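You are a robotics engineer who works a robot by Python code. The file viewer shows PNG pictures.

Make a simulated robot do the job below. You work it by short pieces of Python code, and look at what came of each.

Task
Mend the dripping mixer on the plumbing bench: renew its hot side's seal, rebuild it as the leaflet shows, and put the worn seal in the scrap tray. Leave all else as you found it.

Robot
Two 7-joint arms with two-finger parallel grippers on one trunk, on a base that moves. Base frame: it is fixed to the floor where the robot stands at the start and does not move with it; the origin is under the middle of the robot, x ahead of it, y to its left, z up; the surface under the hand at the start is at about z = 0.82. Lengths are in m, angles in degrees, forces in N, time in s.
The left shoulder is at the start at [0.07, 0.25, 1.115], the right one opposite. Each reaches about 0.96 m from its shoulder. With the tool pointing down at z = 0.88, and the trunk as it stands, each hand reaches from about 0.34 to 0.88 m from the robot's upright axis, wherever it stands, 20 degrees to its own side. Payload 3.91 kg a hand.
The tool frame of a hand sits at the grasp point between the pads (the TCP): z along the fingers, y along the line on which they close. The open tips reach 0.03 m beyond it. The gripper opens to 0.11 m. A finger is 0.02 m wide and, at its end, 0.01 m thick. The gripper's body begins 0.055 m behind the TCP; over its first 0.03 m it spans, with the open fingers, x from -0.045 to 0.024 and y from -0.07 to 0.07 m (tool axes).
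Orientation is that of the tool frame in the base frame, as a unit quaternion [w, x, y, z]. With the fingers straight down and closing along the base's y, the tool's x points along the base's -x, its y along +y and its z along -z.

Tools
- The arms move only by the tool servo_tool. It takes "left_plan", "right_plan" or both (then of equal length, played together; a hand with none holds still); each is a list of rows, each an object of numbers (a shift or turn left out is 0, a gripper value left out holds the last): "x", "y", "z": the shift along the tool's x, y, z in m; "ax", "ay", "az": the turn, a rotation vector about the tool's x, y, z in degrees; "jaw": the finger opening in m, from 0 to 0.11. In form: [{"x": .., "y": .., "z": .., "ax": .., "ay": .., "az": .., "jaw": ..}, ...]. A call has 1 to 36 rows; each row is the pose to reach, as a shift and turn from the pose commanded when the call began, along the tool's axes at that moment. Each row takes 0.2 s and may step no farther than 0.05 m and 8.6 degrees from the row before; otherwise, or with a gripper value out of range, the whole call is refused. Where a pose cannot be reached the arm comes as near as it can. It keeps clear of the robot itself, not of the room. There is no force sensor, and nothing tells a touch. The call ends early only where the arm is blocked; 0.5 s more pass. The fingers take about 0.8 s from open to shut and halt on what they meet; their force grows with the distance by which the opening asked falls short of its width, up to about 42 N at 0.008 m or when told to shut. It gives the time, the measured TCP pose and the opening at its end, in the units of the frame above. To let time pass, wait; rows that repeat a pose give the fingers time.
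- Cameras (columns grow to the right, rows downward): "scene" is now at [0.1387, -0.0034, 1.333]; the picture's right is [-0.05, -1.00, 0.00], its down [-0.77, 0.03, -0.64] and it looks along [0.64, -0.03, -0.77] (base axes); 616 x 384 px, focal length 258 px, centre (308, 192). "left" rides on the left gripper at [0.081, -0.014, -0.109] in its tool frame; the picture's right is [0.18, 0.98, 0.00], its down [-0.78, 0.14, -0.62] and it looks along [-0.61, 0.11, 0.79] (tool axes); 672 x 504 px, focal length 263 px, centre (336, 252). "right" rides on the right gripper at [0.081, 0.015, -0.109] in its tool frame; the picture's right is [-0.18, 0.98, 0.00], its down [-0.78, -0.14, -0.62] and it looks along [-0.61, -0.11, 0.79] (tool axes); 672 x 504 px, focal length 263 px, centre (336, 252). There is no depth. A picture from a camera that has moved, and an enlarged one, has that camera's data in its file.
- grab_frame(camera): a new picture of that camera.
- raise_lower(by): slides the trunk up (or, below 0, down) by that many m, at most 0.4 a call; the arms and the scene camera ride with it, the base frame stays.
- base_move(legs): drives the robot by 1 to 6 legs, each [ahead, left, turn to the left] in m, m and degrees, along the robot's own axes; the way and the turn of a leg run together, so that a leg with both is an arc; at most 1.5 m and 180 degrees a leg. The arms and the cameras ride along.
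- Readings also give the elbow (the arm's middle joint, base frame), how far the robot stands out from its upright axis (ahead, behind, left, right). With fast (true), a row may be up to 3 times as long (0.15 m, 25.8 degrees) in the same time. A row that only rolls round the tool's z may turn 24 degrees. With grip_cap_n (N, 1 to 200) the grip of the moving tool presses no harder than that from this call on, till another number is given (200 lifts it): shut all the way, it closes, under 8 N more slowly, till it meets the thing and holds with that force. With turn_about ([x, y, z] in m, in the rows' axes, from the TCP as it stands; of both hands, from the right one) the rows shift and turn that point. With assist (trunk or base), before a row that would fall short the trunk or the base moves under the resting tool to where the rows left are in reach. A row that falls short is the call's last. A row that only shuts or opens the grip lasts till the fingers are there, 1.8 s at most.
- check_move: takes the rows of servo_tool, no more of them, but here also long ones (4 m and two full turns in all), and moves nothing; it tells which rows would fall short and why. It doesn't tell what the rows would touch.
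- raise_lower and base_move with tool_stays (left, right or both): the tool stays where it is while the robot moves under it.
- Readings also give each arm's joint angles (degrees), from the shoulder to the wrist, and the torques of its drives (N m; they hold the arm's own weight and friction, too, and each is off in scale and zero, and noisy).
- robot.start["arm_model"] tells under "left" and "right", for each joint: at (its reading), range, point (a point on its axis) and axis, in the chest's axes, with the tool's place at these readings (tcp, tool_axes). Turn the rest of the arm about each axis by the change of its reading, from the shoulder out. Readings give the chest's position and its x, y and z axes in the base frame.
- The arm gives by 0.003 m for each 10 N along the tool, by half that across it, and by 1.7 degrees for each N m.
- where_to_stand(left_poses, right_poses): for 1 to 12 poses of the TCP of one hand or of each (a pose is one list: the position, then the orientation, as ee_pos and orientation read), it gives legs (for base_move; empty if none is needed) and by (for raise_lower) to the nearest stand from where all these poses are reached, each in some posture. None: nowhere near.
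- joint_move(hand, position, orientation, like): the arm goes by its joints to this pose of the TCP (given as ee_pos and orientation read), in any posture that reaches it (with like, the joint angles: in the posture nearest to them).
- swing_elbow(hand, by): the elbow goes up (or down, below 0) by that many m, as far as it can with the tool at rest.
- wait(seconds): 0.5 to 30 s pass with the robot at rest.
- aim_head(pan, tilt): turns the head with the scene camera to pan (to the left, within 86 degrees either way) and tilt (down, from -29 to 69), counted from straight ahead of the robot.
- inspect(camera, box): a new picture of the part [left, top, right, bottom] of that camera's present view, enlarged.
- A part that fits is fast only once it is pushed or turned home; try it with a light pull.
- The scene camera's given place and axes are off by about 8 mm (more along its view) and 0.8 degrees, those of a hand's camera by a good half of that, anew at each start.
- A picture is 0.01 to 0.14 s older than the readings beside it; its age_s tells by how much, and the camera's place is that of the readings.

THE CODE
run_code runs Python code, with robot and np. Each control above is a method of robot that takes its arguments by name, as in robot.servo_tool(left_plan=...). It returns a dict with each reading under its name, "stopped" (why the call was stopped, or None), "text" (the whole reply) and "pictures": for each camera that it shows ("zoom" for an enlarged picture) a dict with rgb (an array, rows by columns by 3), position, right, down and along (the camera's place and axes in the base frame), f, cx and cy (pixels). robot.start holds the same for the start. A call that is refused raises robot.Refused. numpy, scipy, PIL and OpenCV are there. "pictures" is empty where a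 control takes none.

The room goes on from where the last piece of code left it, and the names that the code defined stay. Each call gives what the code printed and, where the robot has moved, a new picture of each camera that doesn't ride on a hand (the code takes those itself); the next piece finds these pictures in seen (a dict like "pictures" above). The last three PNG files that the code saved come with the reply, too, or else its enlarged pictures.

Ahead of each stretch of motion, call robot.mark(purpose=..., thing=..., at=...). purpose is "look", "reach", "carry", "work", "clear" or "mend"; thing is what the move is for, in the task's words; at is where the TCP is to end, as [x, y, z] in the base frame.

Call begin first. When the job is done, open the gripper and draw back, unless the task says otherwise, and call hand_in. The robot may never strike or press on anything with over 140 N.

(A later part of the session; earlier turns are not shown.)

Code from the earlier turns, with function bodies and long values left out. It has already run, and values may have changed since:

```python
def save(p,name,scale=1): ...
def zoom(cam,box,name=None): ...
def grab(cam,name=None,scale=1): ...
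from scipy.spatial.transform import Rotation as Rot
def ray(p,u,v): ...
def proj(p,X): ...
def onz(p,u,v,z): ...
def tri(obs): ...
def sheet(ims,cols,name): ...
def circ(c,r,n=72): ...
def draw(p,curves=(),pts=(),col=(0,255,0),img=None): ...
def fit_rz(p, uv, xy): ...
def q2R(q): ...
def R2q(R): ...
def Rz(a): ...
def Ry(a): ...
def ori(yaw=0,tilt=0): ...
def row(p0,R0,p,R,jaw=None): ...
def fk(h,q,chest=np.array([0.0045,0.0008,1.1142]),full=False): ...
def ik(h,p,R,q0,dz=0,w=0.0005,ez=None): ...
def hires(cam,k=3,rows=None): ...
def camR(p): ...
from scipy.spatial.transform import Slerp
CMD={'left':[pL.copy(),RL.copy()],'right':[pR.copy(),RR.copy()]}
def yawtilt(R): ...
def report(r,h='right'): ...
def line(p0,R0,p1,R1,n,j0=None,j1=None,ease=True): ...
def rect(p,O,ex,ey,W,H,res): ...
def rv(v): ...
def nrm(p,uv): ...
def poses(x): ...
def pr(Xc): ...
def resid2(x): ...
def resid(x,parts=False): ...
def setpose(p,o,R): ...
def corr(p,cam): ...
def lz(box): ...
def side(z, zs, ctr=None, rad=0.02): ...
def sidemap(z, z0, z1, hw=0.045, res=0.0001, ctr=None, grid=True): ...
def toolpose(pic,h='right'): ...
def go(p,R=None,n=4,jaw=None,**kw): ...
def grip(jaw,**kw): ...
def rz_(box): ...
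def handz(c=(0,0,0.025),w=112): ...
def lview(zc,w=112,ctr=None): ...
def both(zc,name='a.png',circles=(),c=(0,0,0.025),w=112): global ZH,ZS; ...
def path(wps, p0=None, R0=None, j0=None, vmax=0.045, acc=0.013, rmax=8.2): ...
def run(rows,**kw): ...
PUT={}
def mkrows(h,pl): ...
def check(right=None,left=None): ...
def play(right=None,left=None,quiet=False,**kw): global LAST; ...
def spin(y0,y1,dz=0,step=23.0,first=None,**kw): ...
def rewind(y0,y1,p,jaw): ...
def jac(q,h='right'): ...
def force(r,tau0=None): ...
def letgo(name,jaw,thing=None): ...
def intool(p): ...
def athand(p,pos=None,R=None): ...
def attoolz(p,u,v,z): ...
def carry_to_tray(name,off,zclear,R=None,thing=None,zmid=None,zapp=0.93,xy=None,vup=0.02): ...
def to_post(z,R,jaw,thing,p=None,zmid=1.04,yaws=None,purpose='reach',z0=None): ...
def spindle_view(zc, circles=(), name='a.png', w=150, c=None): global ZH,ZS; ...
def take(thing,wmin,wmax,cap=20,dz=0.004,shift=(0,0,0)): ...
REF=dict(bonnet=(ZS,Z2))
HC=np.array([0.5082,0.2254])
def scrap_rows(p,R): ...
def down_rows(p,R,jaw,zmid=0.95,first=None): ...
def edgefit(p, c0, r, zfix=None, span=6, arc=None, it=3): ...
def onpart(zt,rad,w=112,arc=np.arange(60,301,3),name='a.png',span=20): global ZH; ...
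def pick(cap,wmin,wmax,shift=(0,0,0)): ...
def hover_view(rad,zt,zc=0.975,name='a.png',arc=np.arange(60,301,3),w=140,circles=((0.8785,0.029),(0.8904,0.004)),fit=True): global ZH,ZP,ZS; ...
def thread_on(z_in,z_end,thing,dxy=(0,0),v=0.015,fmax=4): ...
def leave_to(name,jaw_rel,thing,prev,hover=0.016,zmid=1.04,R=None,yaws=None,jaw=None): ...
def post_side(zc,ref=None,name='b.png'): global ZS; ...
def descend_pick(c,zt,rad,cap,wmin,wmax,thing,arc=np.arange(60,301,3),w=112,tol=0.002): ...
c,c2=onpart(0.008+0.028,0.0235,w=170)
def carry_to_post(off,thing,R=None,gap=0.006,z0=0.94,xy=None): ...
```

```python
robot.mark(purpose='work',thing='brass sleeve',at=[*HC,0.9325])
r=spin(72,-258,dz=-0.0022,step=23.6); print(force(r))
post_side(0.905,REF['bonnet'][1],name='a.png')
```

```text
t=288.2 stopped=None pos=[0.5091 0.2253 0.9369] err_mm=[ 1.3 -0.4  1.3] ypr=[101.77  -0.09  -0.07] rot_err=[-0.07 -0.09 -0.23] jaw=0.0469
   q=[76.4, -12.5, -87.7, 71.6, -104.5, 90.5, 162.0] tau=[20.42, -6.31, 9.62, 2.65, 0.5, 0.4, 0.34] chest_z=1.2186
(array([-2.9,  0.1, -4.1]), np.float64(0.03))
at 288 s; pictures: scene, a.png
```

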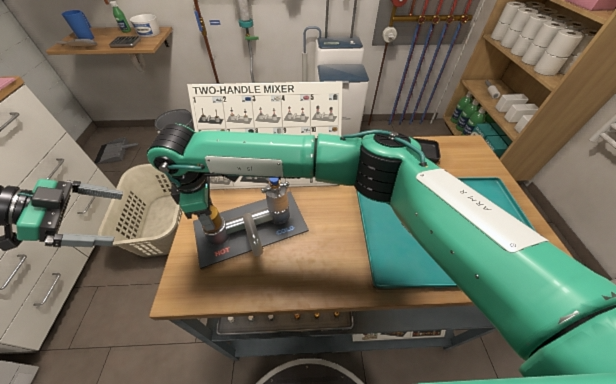

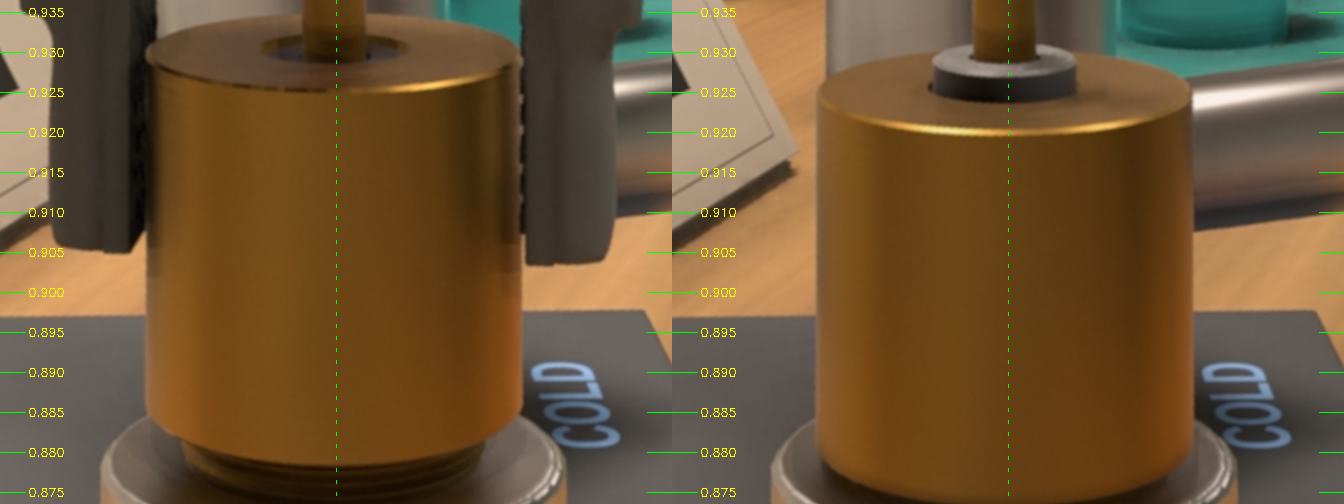

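```python
z=0.9378-0.0014
for k in range(3):
    r=rewind(-258,72,[*HC,z],0.060)
    r=spin(72,-258,dz=-0.0014,step=23.6); z-=0.001375; F,tq=force(r); print(F,tq)
    if abs(tq)>0.4: break
post_side(0.905,REF['bonnet'][1],name='a.png')
```

```text
t=293.2 stopped=None pos=[0.5076 0.2247 0.9342] err_mm=[-0.6 -0.7 -2.2] ypr=[71.93  0.07  0.09] rot_err=[ 0.09  0.07 -0.07] jaw=0.0461
   q=[85.1, -13.0, -98.5, 71.6, -92.4, 81.1, -166.9] tau=[22.96, -3.43, 11.25, 0.17, 0.1, 0.23, 0.33] chest_z=1.2185
t=296.5 stopped=None pos=[0.509  0.2243 0.9343] err_mm=[ 0.8 -1.1 -0.7] ypr=[101.93   0.07  -0.09] rot_err=[ 0.09 -0.07 -0.07] jaw=0.0461
   q=[77.2, -12.5, -88.8, 71.5, -103.2, 89.5, 162.0] tau=[22.8, -5.82, 11.24, 1.89, -0.08, 0.23, 0.34] chest_z=1.2174
[ 0.1  0.7 -0.4] 0.03
t=301.4 stopped=None pos=[0.5089 0.2244 0.9346] err_mm=[ 0.7 -1.  -0.4] ypr=[71.77  0.16  0.03] rot_err=[ 0.16 -0.03 -0.23] jaw=0.0456
   q=[85.2, -12.9, -98.5, 71.6, -92.2, 81.1, -166.8] tau=[23.41, -3.61, 10.86, 0.07, -0.02, 0.4, 0.38] chest_z=1.2174
t=304.7 stopped=None pos=[0.5089 0.2256 0.932 ] err_mm=[ 0.7  0.2 -1.6] ypr=[101.45  -0.07   0.09] rot_err=[-0.09  0.07 -0.55] jaw=0.0456
   q=[76.7, -12.5, -88.7, 71.4, -103.7, 89.6, 162.3] tau=[22.44, -4.76, 10.23, 2.57, 0.02, 0.78, 0.39] chest_z=1.2195
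[-0.9 -2.1 -1. ] 0.08
t=309.6 stopped=None pos=[0.5086 0.2237 0.9349] err_mm=[ 0.4 -1.7  1.2] ypr=[71.86  0.23  0.12] rot_err=[ 0.25  0.04 -0.14] jaw=0.0467
   q=[84.8, -12.9, -98.4, 71.7, -92.8, 81.2, -166.7] tau=[22.98, -3.49, 11.14, 0.42, 0.04, 0.19, 0.33] chest_z=1.219
t=312.8 stopped=None pos=[0.5088 0.2246 0.9327] err_mm=[ 0.6 -0.8  0.4] ypr=[101.61   0.02   0.16] rot_err=[-0.02  0.16 -0.39] jaw=0.0467
   q=[77.1, -12.6, -88.9, 71.3, -103.2, 89.6, 162.1] tau=[21.27, -5.27, 10.35, 1.42, 0.04, 0.21, 0.29] chest_z=1.2166
[-0.3  0.8 -3.4] -0.02
at 313 s; pictures: scene, a.png
```

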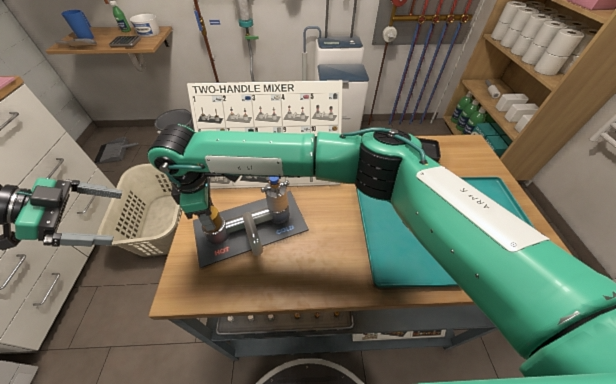

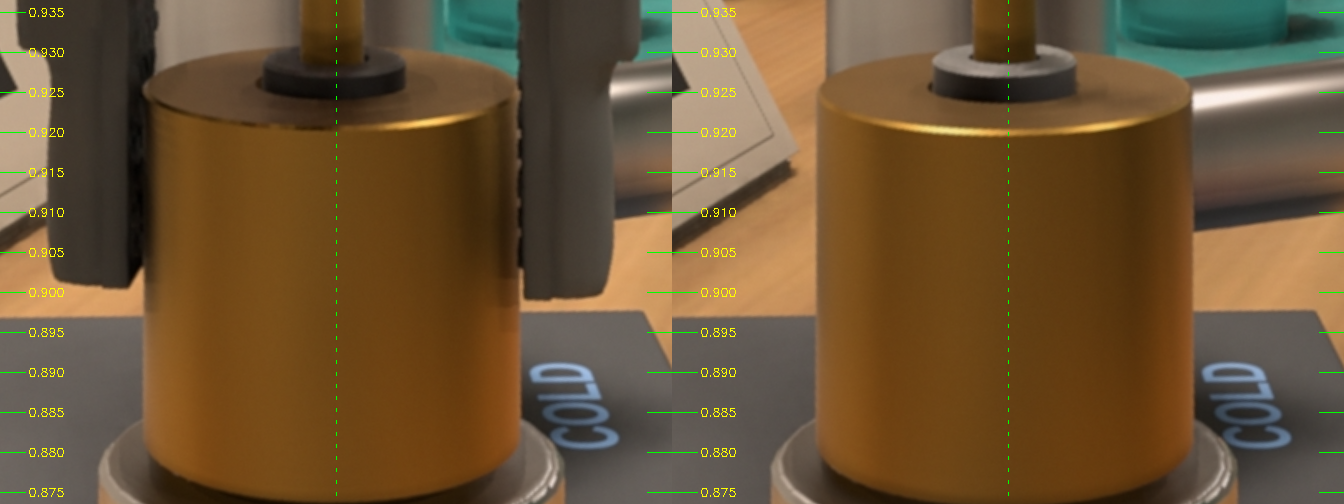

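```python
r=rewind(-258,72,[*HC,z],0.060)
r=spin(72,-24,dz=-0.0004,step=20); print(force(r))
yaw=-24
def tighten(yaw,tqmax,step=10,nmax=8):
    for k in range(nmax):
        r=spin(yaw,yaw-step,step=step/2+0.1,quiet=True); yaw-=step; F,tq=force(r)
        e=np.degrees(Rot.from_matrix(q2R(r['right_orientation'])@CMD['right'][1].T).as_rotvec())[2]
        print(yaw,'torque',tq,'lag',round(e,2),'jaw',r['right_grip_width'],F,r['stopped'])
        if abs(tq)>tqmax or r['stopped']: break
    return yaw
if abs(force(r)[1])<0.5: yaw=tighten(yaw,0.5,step=12,nmax=5)
post_side(0.905,REF['bonnet'][1],name='a.png')
```

```text
t=317.8 stopped=None pos=[0.5083 0.2239 0.9304] err_mm=[ 0.1 -1.5 -1.9] ypr=[71.93  0.25 -0.04] rot_err=[ 0.23 -0.12 -0.07] jaw=0.0461
   q=[85.2, -12.9, -98.8, 71.7, -92.2, 80.9, -166.8] tau=[23.13, -3.15, 11.14, 0.31, 0.0, 0.2, 0.32] chest_z=1.2166
t=319.2 stopped=None pos=[0.508  0.2265 0.9324] err_mm=[-0.2  1.1  0.5] ypr=[-24.13   0.2    0.16] rot_err=[ 0.06 -0.25 -0.13] jaw=0.0461
   q=[84.1, -13.0, -97.3, 71.6, -94.0, 82.4, -70.8] tau=[23.29, -2.53, 11.55, -0.72, -0.36, 0.15, 0.45] chest_z=1.2156
(array([ 2.7,  0.6, -0.5]), np.float64(0.14))
-36 torque 0.37 lag 0.25 jaw 0.0461 [-0.2 -2.8 -1.1] None
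-48 torque 0.47 lag 0.71 jaw 0.0461 [ 1.5 -3.  -0.7] None
-60 torque 1.12 lag 1.43 jaw 0.0461 [-1.  -1.  -0.7] None
at 321 s; pictures: scene, a.png
```

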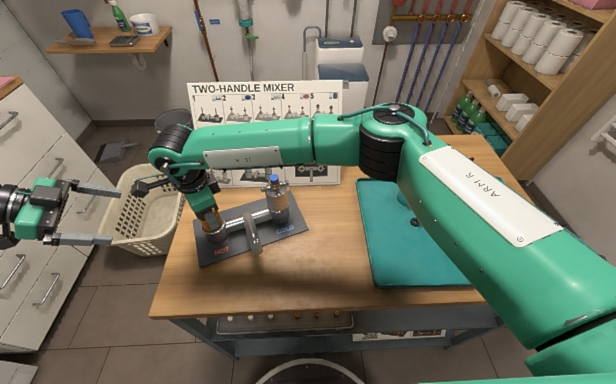

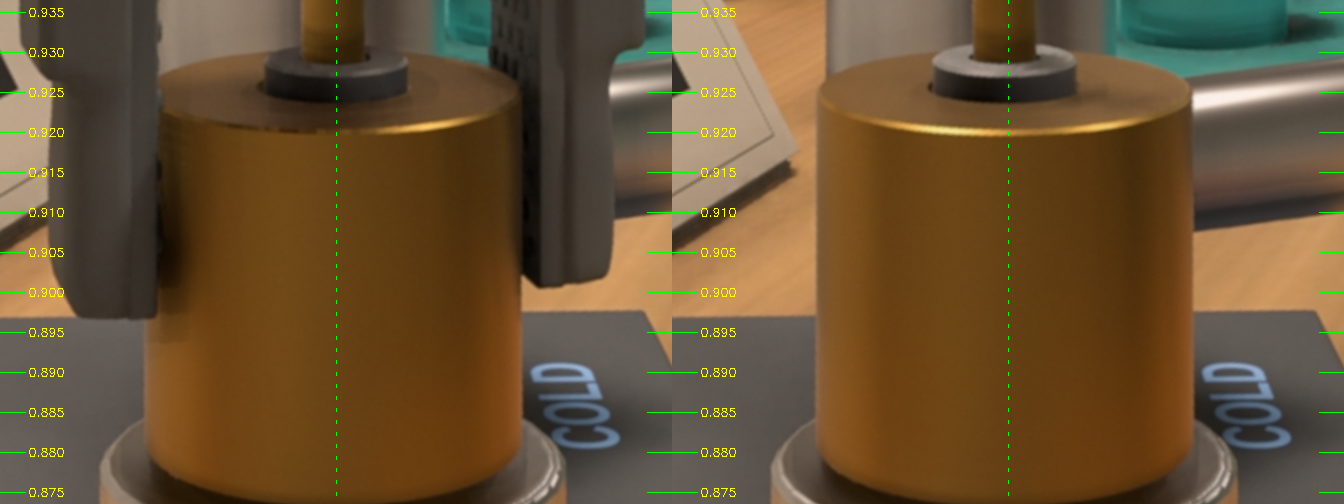

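```python
r=leave_to('ring',0.064,'black ring','brass sleeve',yaws=(-45,-15))
post_side(0.905,REF['bonnet'][1])
print(edgefit(PUT['ring']['pic_open'],[0,0,0.0225],0.013,span=14,arc=np.arange(60,301,3),it=4))
c,c2=onpart(0.0225+0.016,0.013,name='c.png')
if np.abs(c2[:2]).max()<0.004 and abs(c2[2]-0.0385)<0.003 and descend_pick(c2,0.0232,0.013,20,0.023,0.028,'black ring'):
    r=carry_to_post(0.0322,'black ring',xy=HC+[0.0002,0.0003]); hover_view(0.013,0.0232)
```

```text
21 rows
t=327.3 stopped=None pos=[ 0.5244 -0.3102  0.8712] err_mm=[-0.6 -0.2 -0.8] ypr=[-0.34  0.11  0.23] rot_err=[ 0.23 -0.11 -0.34] jaw=0.0437
   q=[76.5, 58.7, -97.1, 108.7, -103.0, 74.4, -127.4] tau=[17.59, 1.35, 11.2, 1.66, 0.12, 0.29, 0.28] chest_z=1.2183
(array([-0.0001,  0.0002,  0.0226]), np.float64(0.21279112126476168))
part in tool frame [ 0.4 -0.5 38.5] 0.21 free depth [ 0.4 -0.5 38.5] 0.22
t=328.2 stopped=None pos=[ 0.5235 -0.3099  0.8548] err_mm=[-1.1  0.4 -1.9] ypr=[-0.34  0.11  0.23] rot_err=[ 0.23 -0.11 -0.34] jaw=0.0437
   q=[75.0, 58.2, -97.6, 107.9, -104.2, 73.0, -127.4] tau=[18.13, 1.85, 11.04, 1.96, 0.04, 0.24, 0.34] chest_z=1.2183
part in tool frame [-1.2 -0.3 23.2] 0.28 free depth [-0.8 -0.2 22.6] 0.24
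t=329.9 stopped=None pos=[ 0.5229 -0.3102  0.855 ] err_mm=[-1.7  0.1 -1.7] ypr=[-0.34  0.11  0.11] rot_err=[ 0.11 -0.11 -0.34] jaw=0.0252
   q=[75.0, 58.1, -97.6, 108.0, -104.5, 73.1, -127.1] tau=[17.12, 2.41, 10.79, 2.24, 0.1, 0.26, 0.32] chest_z=1.2183
21 rows
t=335.1 stopped=None pos=[0.509  0.2258 1.0157] err_mm=[ 0.6  0.1 -1.5] ypr=[-0.34  0.11  0.  ] rot_err=[ 0.   -0.11 -0.34] jaw=0.0252
   q=[88.8, -12.3, -90.3, 73.3, -91.3, 89.4, -94.1] tau=[22.85, -1.81, 11.42, 0.43, 0.09, 0.26, 0.36] chest_z=1.2193
held part in tool [-0.3 -0.2 23.1] 0.24
at 335 s; pictures: scene, b.png, c.png, a.png
```

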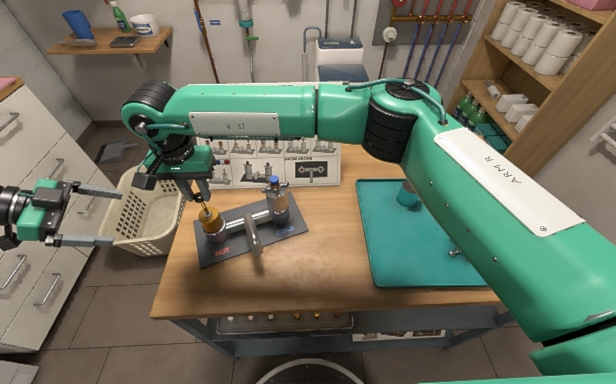

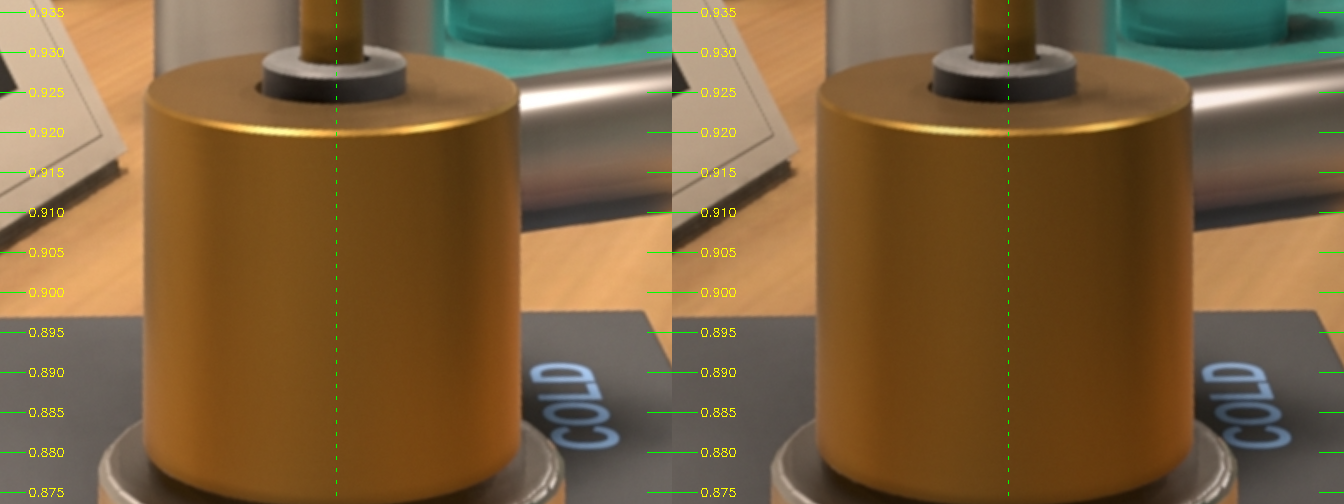

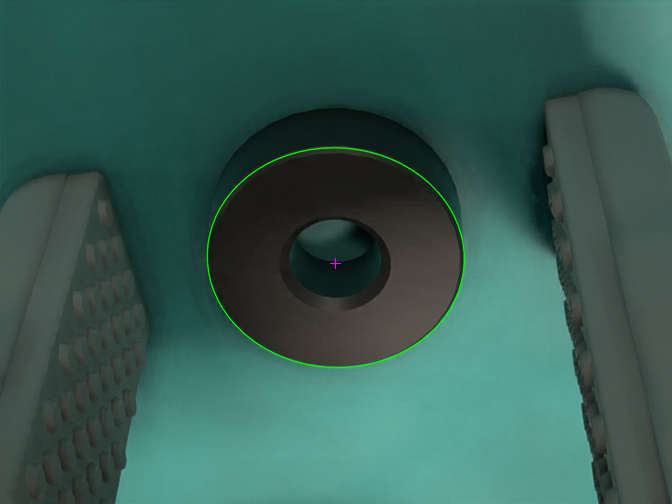

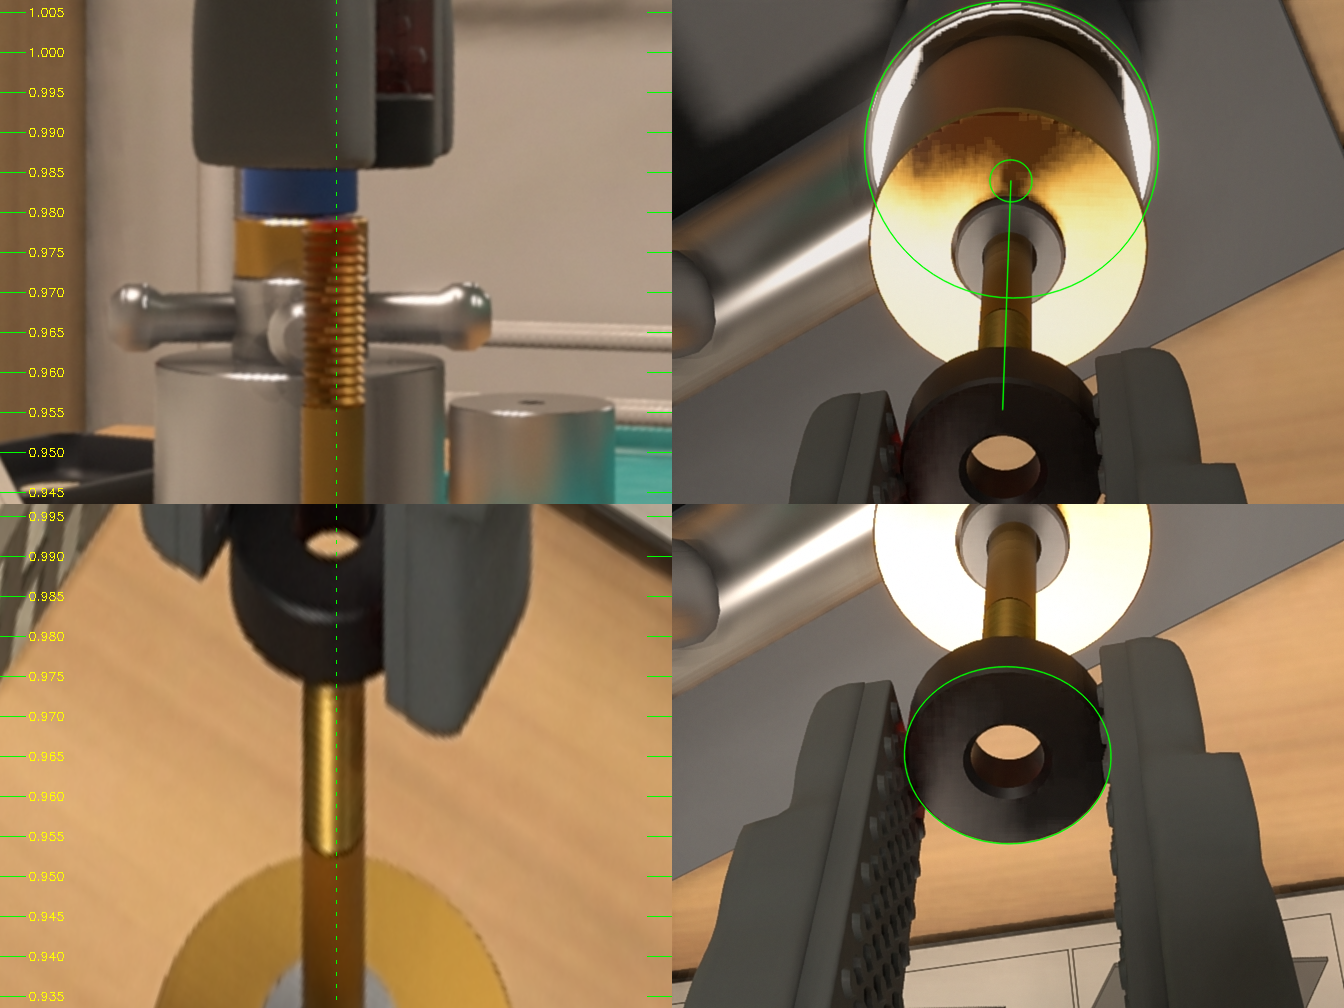

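```python
r=thread_on(1.003,0.9607,'black ring')
spindle_view(0.935,[(0.9383,0.013)],w=140,c=0.945)
```

```text
t=336.2 stopped=None pos=[0.5085 0.2255 1.0023] err_mm=[ 0.1 -0.2 -0.7] ypr=[-0.34 -0.    0.  ] rot_err=[ 0.    0.   -0.34] jaw=0.0252
   q=[87.7, -12.3, -91.3, 73.4, -92.1, 88.4, -94.0] tau=[23.25, -2.56, 11.47, 0.62, 0.03, 0.22, 0.36] chest_z=1.2193
entry force [0.6 0.1 0.1]
t=337.5 stopped=None pos=[0.507  0.2249 0.9602] err_mm=[-1.4 -0.8 -0.5] ypr=[-0.46 -0.    0.  ] rot_err=[ 0.    0.   -0.46] jaw=0.0252
   q=[84.6, -12.6, -94.1, 72.4, -94.3, 85.4, -94.3] tau=[23.3, -3.48, 11.15, 0.8, 0.08, 0.3, 0.38] chest_z=1.2193
end force (array([ 0.2, -0.2, -0.2]), np.float64(0.07))
at 338 s; pictures: scene, a.png
```

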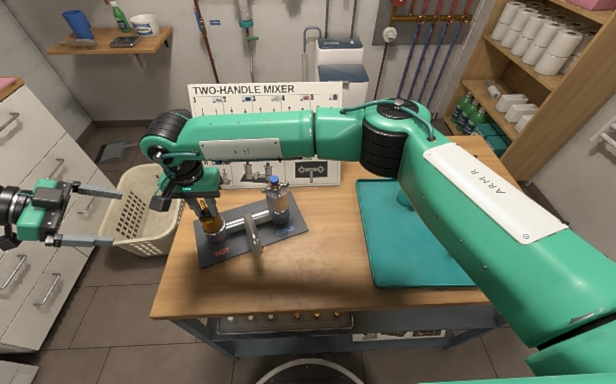

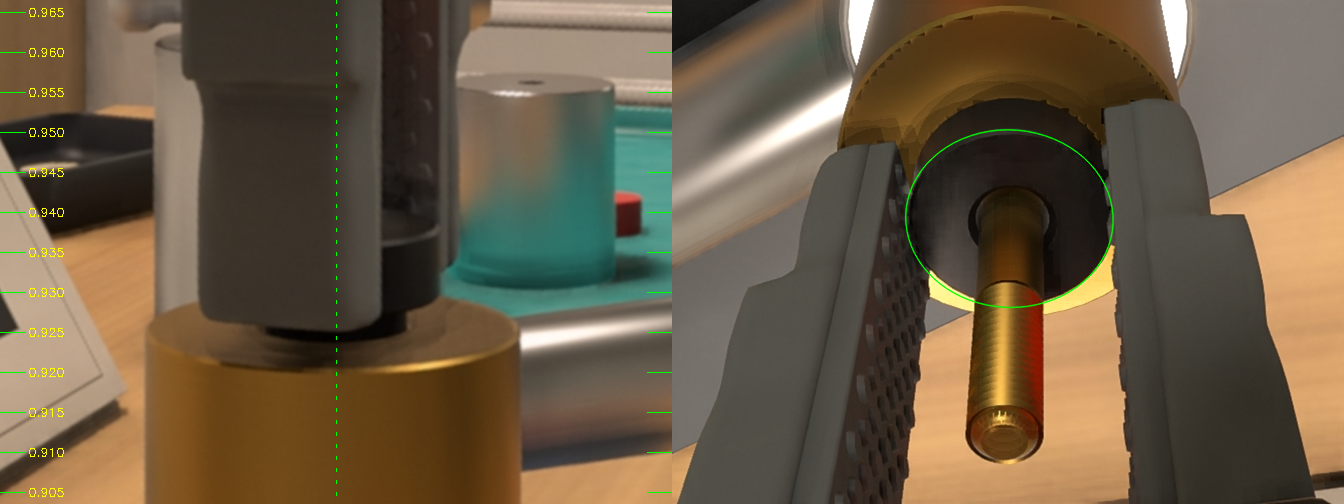

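```python
r=leave_to('shroud',0.044,'chrome shroud','black ring',hover=0.034)
post_side(0.925)
print(edgefit(PUT['shroud']['pic_open'],[0,0,0.0025],0.0275,span=14,arc=np.arange(60,301,3),it=4))
c,c2=onpart(0.0025+0.034,0.0275,w=200,name='c.png')
if np.abs(c2[:2]).max()<0.004 and abs(c2[2]-0.0365)<0.003 and descend_pick(c2,0.0028,0.0275,30,0.052,0.058,'chrome shroud',w=200):
    r=carry_to_post(0.0673,'chrome shroud',gap=-0.046,z0=0.96,xy=HC+[0.0,0.0002]); print(force(r)); hover_view(0.0275,0.0028,zc=0.935,w=200)
```

```text
20 rows
t=342.6 stopped=None pos=[ 0.6089 -0.3116  0.924 ] err_mm=[-1.1 -1.6 -1.6] ypr=[-0.11  0.11  0.  ] rot_err=[ 0.   -0.11 -0.11] jaw=0.0779
   q=[80.6, 51.9, -92.2, 95.4, -96.8, 80.8, -135.7] tau=[21.44, 0.72, 11.96, 1.13, 0.07, 0.35, 0.38] chest_z=1.2205
(array([-0.0003, -0.0005,  0.0038]), np.float64(0.48718231513569404))
part in tool frame [ 1.3  0.2 36.5] 0.78 free depth [-0.2 -0.1 38.6] 0.34
t=344.1 stopped=None pos=[ 0.6086 -0.3105  0.8891] err_mm=[-1.6 -0.5 -0.7] ypr=[-0.11  0.11  0.  ] rot_err=[ 0.   -0.11 -0.11] jaw=0.0779
   q=[77.9, 50.9, -93.9, 93.6, -98.7, 77.0, -135.9] tau=[20.73, 1.61, 11.64, 0.84, 0.12, 0.21, 0.26] chest_z=1.222
part in tool frame [-0.8 -0.2  2.8] 0.47 free depth [-0.3 -0.1  2.3] 0.45
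t=345.7 stopped=None pos=[ 0.6085 -0.3105  0.8896] err_mm=[-1.7 -0.5 -0.2] ypr=[-0.23 -0.    0.  ] rot_err=[ 0.    0.   -0.23] jaw=0.0545
   q=[78.0, 50.8, -93.9, 93.6, -98.7, 77.3, -135.8] tau=[19.97, -0.04, 10.95, 1.36, 0.22, 0.18, 0.32] chest_z=1.222
25 rows
t=351.1 stopped=None pos=[0.5087 0.2258 1.0006] err_mm=[0.5 0.2 0.3] ypr=[-0.23  0.11  0.  ] rot_err=[ 0.   -0.11 -0.23] jaw=0.0545
   q=[88.6, -12.5, -92.6, 73.1, -90.9, 87.3, -94.1] tau=[23.39, -2.7, 11.7, -0.28, 0.05, 0.28, 0.33] chest_z=1.2198
(array([ 0.8, -0.1,  0.6]), np.float64(0.02))
held part in tool [-0.5 -0.1  2.9] 0.27
at 351 s; pictures: scene, b.png, c.png, a.png
```

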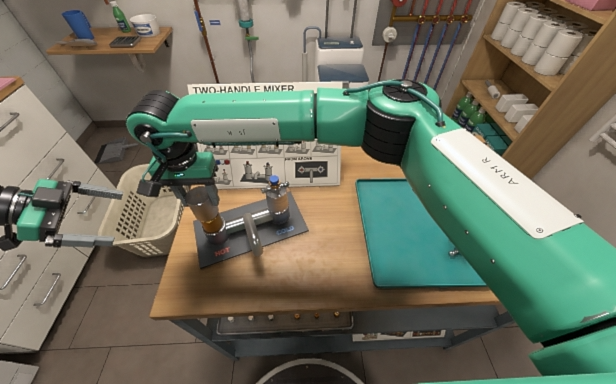

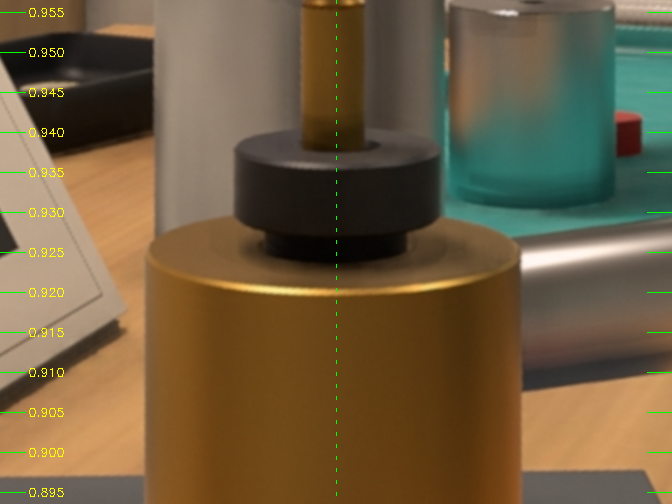

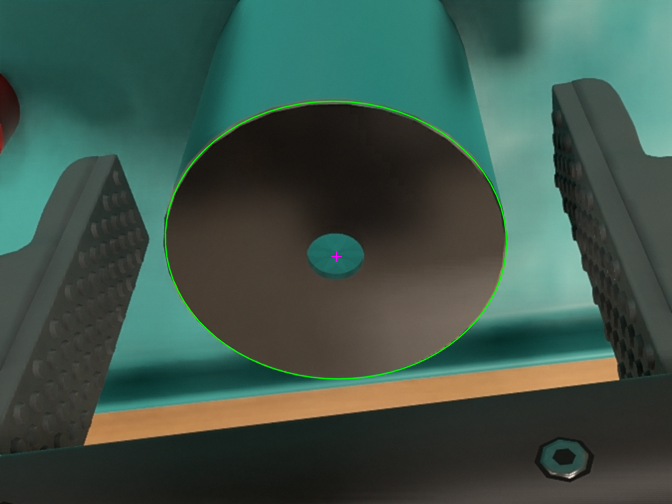

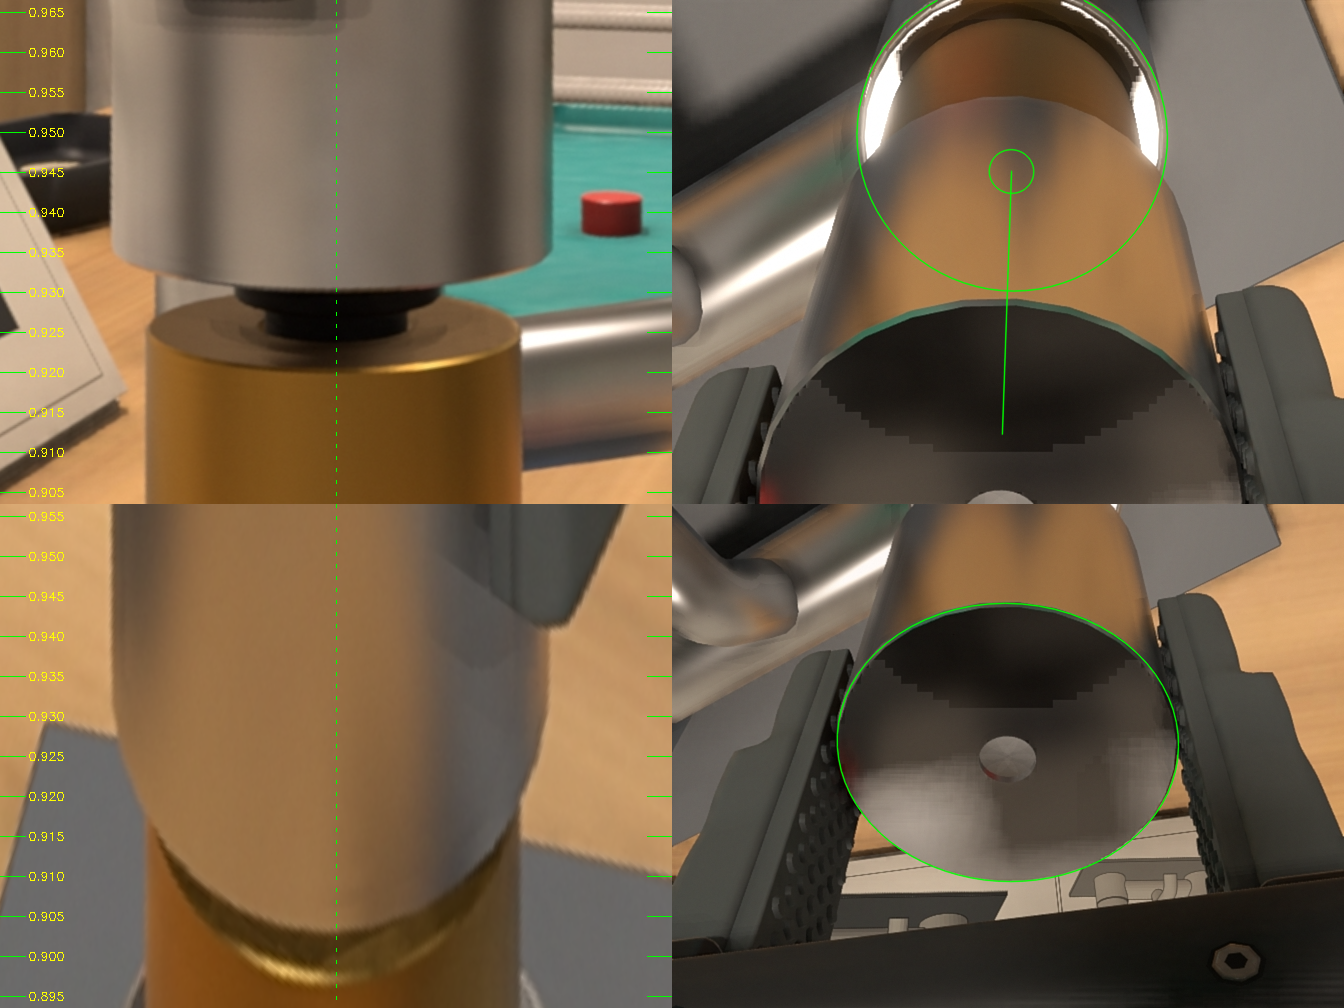

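```python
r=thread_on(0.978,0.9449,'chrome shroud',dxy=(0,-0.0002),v=0.012)
spindle_view(0.895,[(0.9425,0.0275),(0.979,0.004)],w=200,c=0.95)
```

```text
t=352.4 stopped=None pos=[0.5084 0.2229 0.9779] err_mm=[ 0.2 -2.5 -0.1] ypr=[-0.23  0.11  0.  ] rot_err=[ 0.   -0.11 -0.23] jaw=0.0545
   q=[86.9, -12.4, -94.1, 72.9, -92.1, 85.7, -94.2] tau=[23.28, -1.93, 11.75, 0.51, 0.04, 0.28, 0.37] chest_z=1.2198
entry force [ 0.7 -0.2  0.6]
t=353.8 stopped=None pos=[0.5096 0.2256 0.9439] err_mm=[ 1.4  0.2 -1. ] ypr=[-0.23  0.11  0.  ] rot_err=[ 0.   -0.11 -0.23] jaw=0.0545
   q=[84.4, -12.8, -96.3, 71.9, -93.9, 83.4, -94.6] tau=[23.04, -3.61, 11.56, 0.65, 0.02, 0.19, 0.36] chest_z=1.2198
end force (array([ 0.5,  0.5, -0.1]), np.float64(0.05))
at 354 s; pictures: scene, a.png
```

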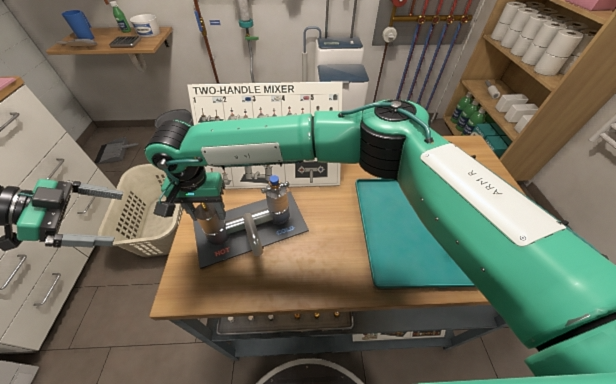

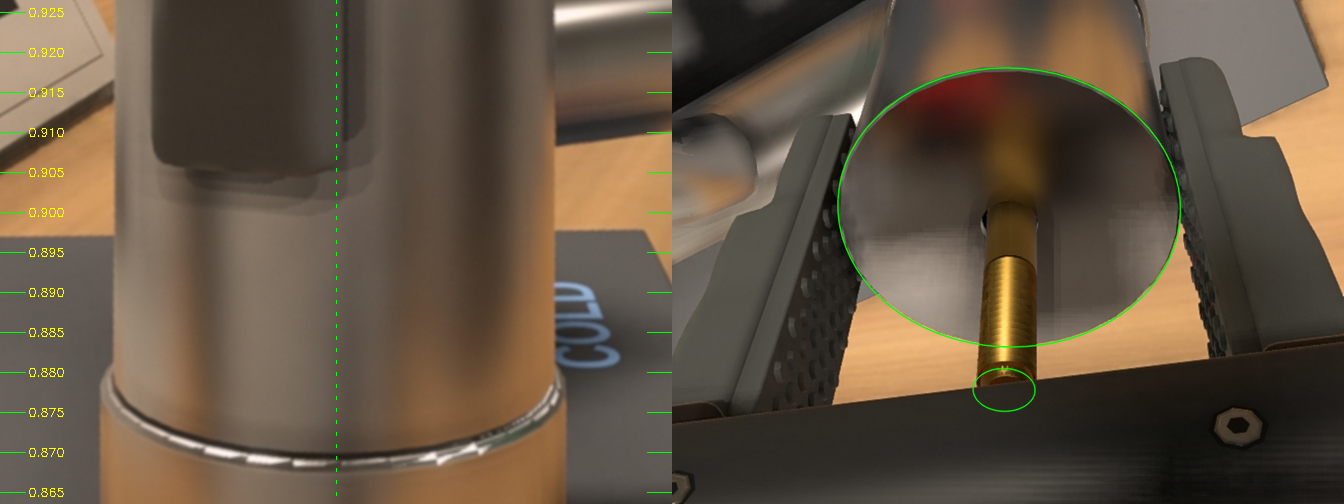

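```python
r=leave_to('handle',0.076,'cross handle','chrome shroud',hover=0.018)
post_side(0.955)
print(edgefit(PUT['handle']['pic_open'],[0.0,-0.001,0.015],0.013,span=14,arc=np.arange(60,301,3),it=4),edgefit(PUT['handle']['pic'],[0.0,0,0.017],0.013,span=10,arc=np.arange(60,301,3),it=4))
c,c2=onpart(0.016+0.018,0.013,w=170,span=16)
```

```text
23 rows
t=360.0 stopped=None pos=[ 0.4363 -0.4     0.8737] err_mm=[-3.7  0.  -1.2] ypr=[-25.65   0.15   0.39] rot_err=[ 0.28 -0.3  -0.25] jaw=0.0515
   q=[79.6, 77.0, -103.8, 119.7, -104.8, 70.1, -108.8] tau=[11.86, 1.32, 10.45, 2.15, 0.04, 0.36, 0.36] chest_z=1.2156
(array([-0.0026, -0.0026,  0.0177]), np.float64(0.3511003188671873)) (array([-0.0003, -0.0001,  0.0178]), np.float64(0.5746796558978667))
part in tool frame [-1.2 -1.8 34. ] 0.42 free depth [-0.6 -1.6 33.2] 0.4
at 360 s; pictures: scene, b.png, a.png
```

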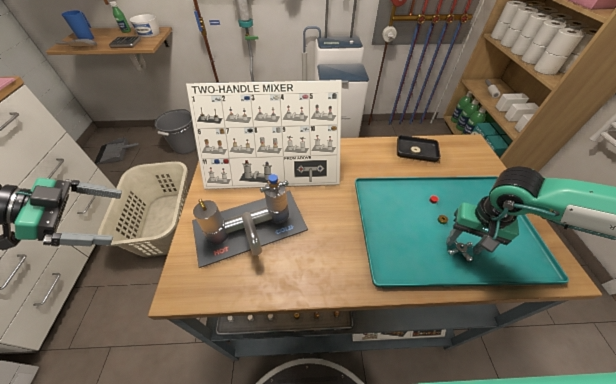

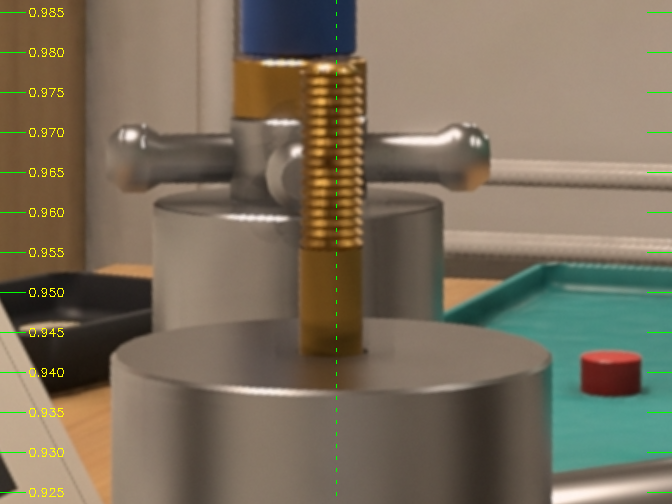

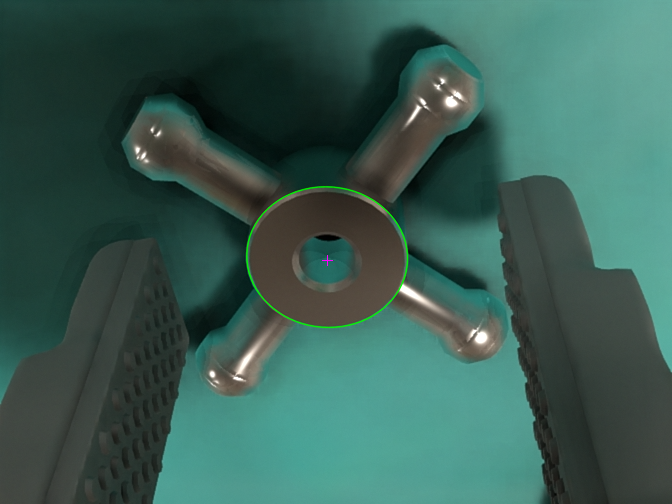

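```python
c3=np.array([-0.0007,-0.0016,0.0335])
if descend_pick(c3,0.017,0.013,25,0.030,0.035,'cross handle',w=170,tol=0.003):
    r=carry_to_post(0.0332,'cross handle',xy=HC+[0.0002,0.0003]); print(force(r)); hover_view(0.013,0.017,w=200)
```

```text
t=360.9 stopped=None pos=[ 0.437  -0.4013  0.8553] err_mm=[-3.2 -0.1 -3.1] ypr=[-25.65   0.04   0.36] rot_err=[ 0.31 -0.19 -0.25] jaw=0.0515
   q=[77.9, 76.0, -104.4, 118.3, -105.9, 68.2, -108.7] tau=[12.61, 2.08, 10.15, 2.12, 0.09, 0.24, 0.32] chest_z=1.2156
part in tool frame [ 0.3 -1.1 17. ] 0.5 free depth [ 0.6 -1.  16.5] 0.5
t=362.1 stopped=None pos=[ 0.4394 -0.4003  0.8568] err_mm=[-0.8  0.9 -1.6] ypr=[-25.54  -0.03   0.11] rot_err=[ 0.11 -0.03 -0.14] jaw=0.0324
   q=[77.9, 75.9, -104.4, 118.3, -105.9, 68.4, -108.6] tau=[11.9, 1.24, 9.29, 2.41, 0.24, 0.17, 0.33] chest_z=1.2156
23 rows
t=367.9 stopped=None pos=[0.5093 0.2249 1.0189] err_mm=[ 0.9 -0.8  0.7] ypr=[-25.54  -0.03   0.11] rot_err=[ 0.11 -0.03 -0.14] jaw=0.0321
   q=[90.2, -12.4, -91.8, 73.2, -89.5, 88.0, -68.8] tau=[23.74, -1.6, 12.12, -0.08, 0.19, 0.31, 0.3] chest_z=1.2199
(array([ 0.2, -0.5,  1.9]), np.float64(-0.01))
held part in tool [-2.  -0.7 18.9] 0.29
at 368 s; pictures: scene, c.png, a.png
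```

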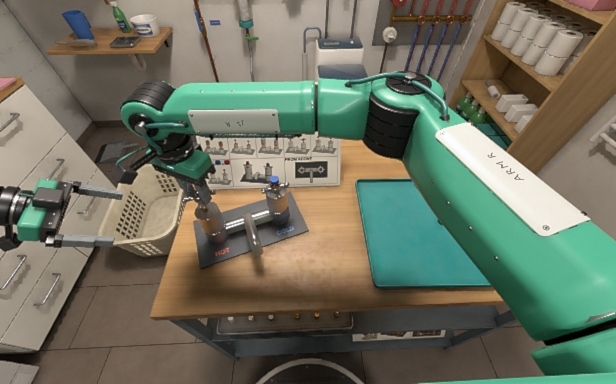

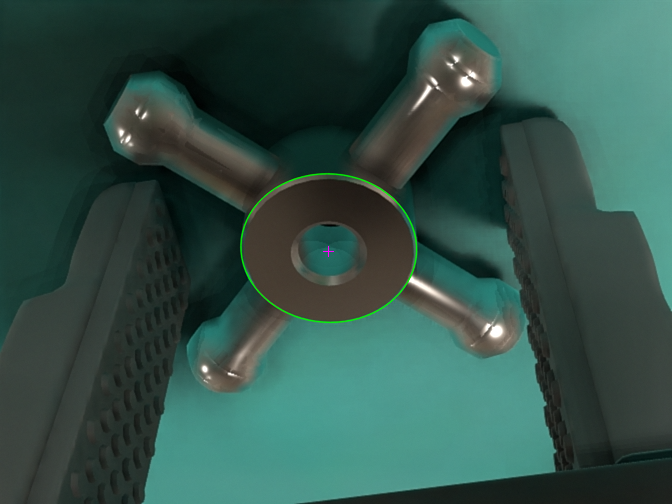

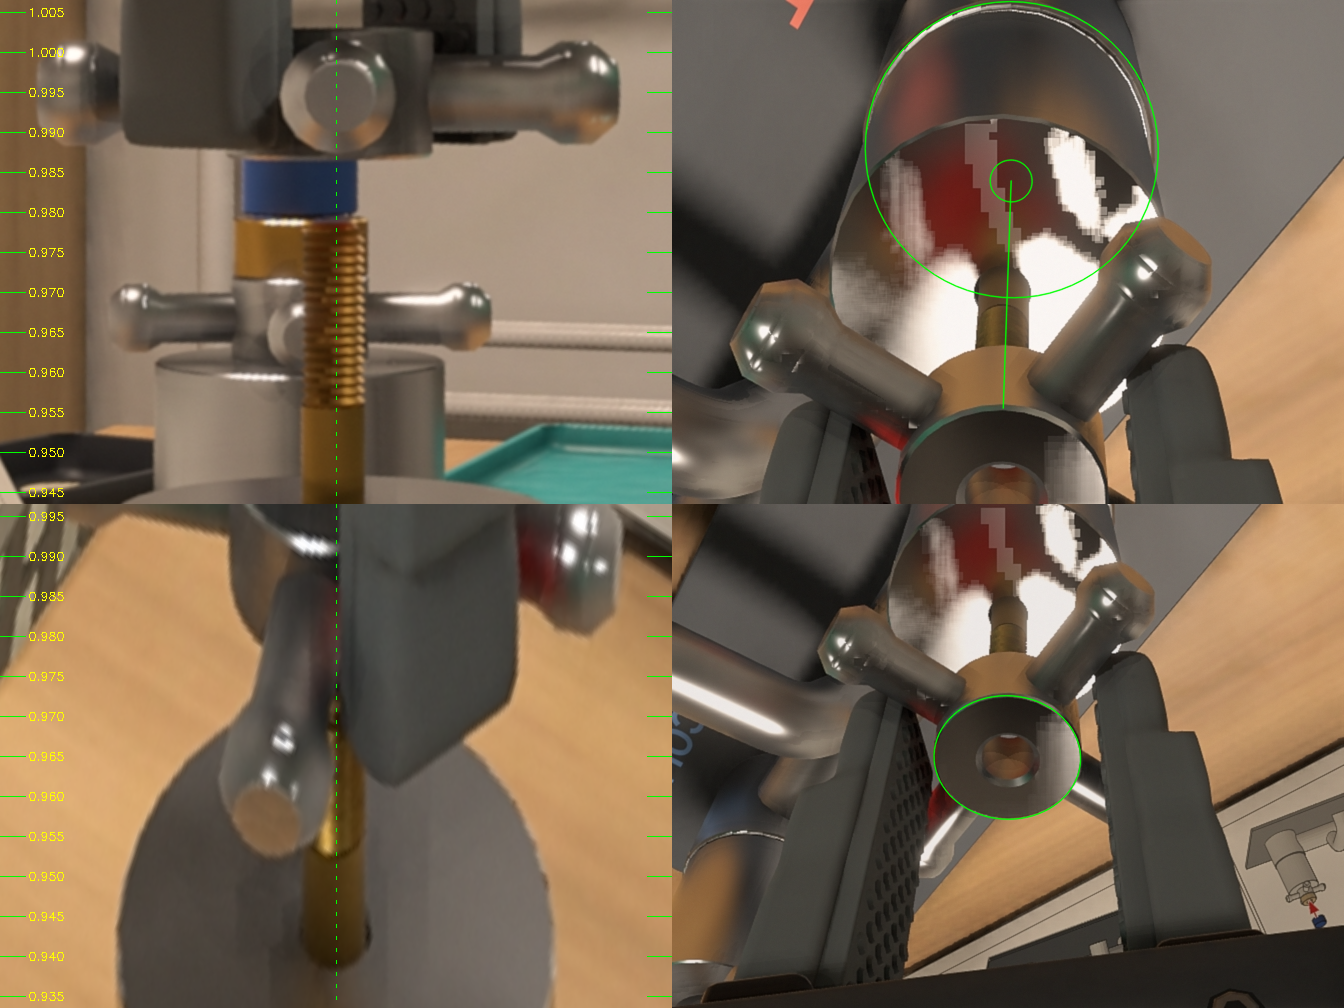

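```python
r=thread_on(1.003,0.974,'cross handle',dxy=(-0.0003,-0.0003),v=0.01)
spindle_view(0.96,[(0.9585,0.013),(0.979,0.004)],w=200,c=0.96)
```

```text
t=369.0 stopped=None pos=[0.508  0.2249 1.0019] err_mm=[-0.1 -0.5 -1.1] ypr=[-25.54   0.09   0.14] rot_err=[ 0.09 -0.14 -0.14] jaw=0.0321
   q=[89.0, -12.3, -92.9, 73.5, -90.4, 86.9, -68.6] tau=[23.19, -2.29, 11.31, 0.74, 0.31, 0.26, 0.35] chest_z=1.2199
entry force [-0.5 -0.2  0.1]
t=370.2 stopped=None pos=[0.5082 0.2251 0.9743] err_mm=[ 0.1 -0.3  0.3] ypr=[-25.54  -0.03   0.11] rot_err=[ 0.11 -0.03 -0.14] jaw=0.0321
   q=[86.9, -12.5, -94.8, 72.7, -91.9, 84.9, -69.0] tau=[22.09, -3.15, 10.8, 0.27, -0.01, 0.16, 0.37] chest_z=1.22
end force (array([ 0.8,  0.6, -2.3]), np.float64(0.06))
at 370 s; pictures: scene, a.png
```

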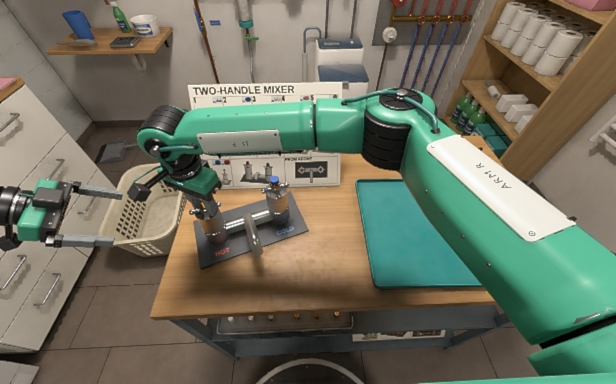

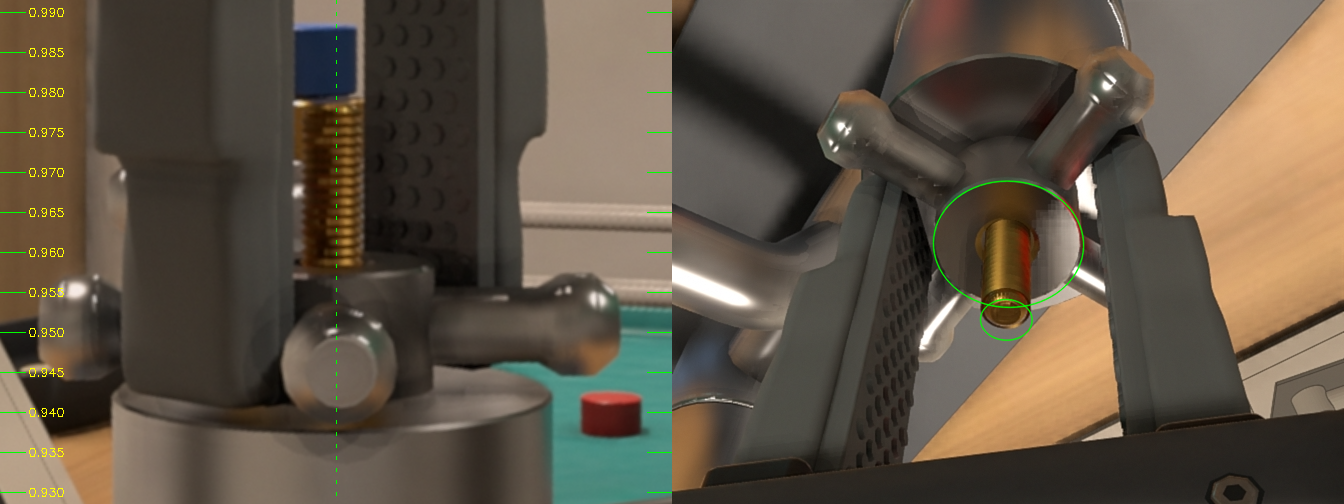

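```python
r=leave_to('nut',0.052,'brass nut','cross handle',hover=0.016)
post_side(0.96)
print(edgefit(PUT['nut']['pic_open'],[0.0,0,0.021],0.0127,span=14,arc=np.arange(60,301,3),it=4),edgefit(PUT['nut']['pic'],[0.0,0,0.022],0.0127,span=10,arc=np.arange(60,301,3),it=4))
c,c2=onpart(0.021+0.016,0.0127)
```

```text
22 rows
t=375.7 stopped=None pos=[ 0.5264 -0.3914  0.8706] err_mm=[-3.6 -1.4 -2.2] ypr=[-0.46  0.11  0.12] rot_err=[ 0.11 -0.11 -0.46] jaw=0.0422
   q=[78.7, 66.1, -99.2, 105.3, -100.0, 72.2, -138.4] tau=[17.13, 2.38, 11.43, 1.55, 0.12, 0.35, 0.25] chest_z=1.2146
(array([-0.0006, -0.0011,  0.0217]), np.float64(1.7947130739727193)) (array([-0.0018, -0.0005,  0.0248]), np.float64(1.5022170596106588))
part in tool frame [-1.7 -1.6 37. ] 1.8 free depth [-2.6 -1.7 38.6] 1.59
at 376 s; pictures: scene, b.png, a.png
```

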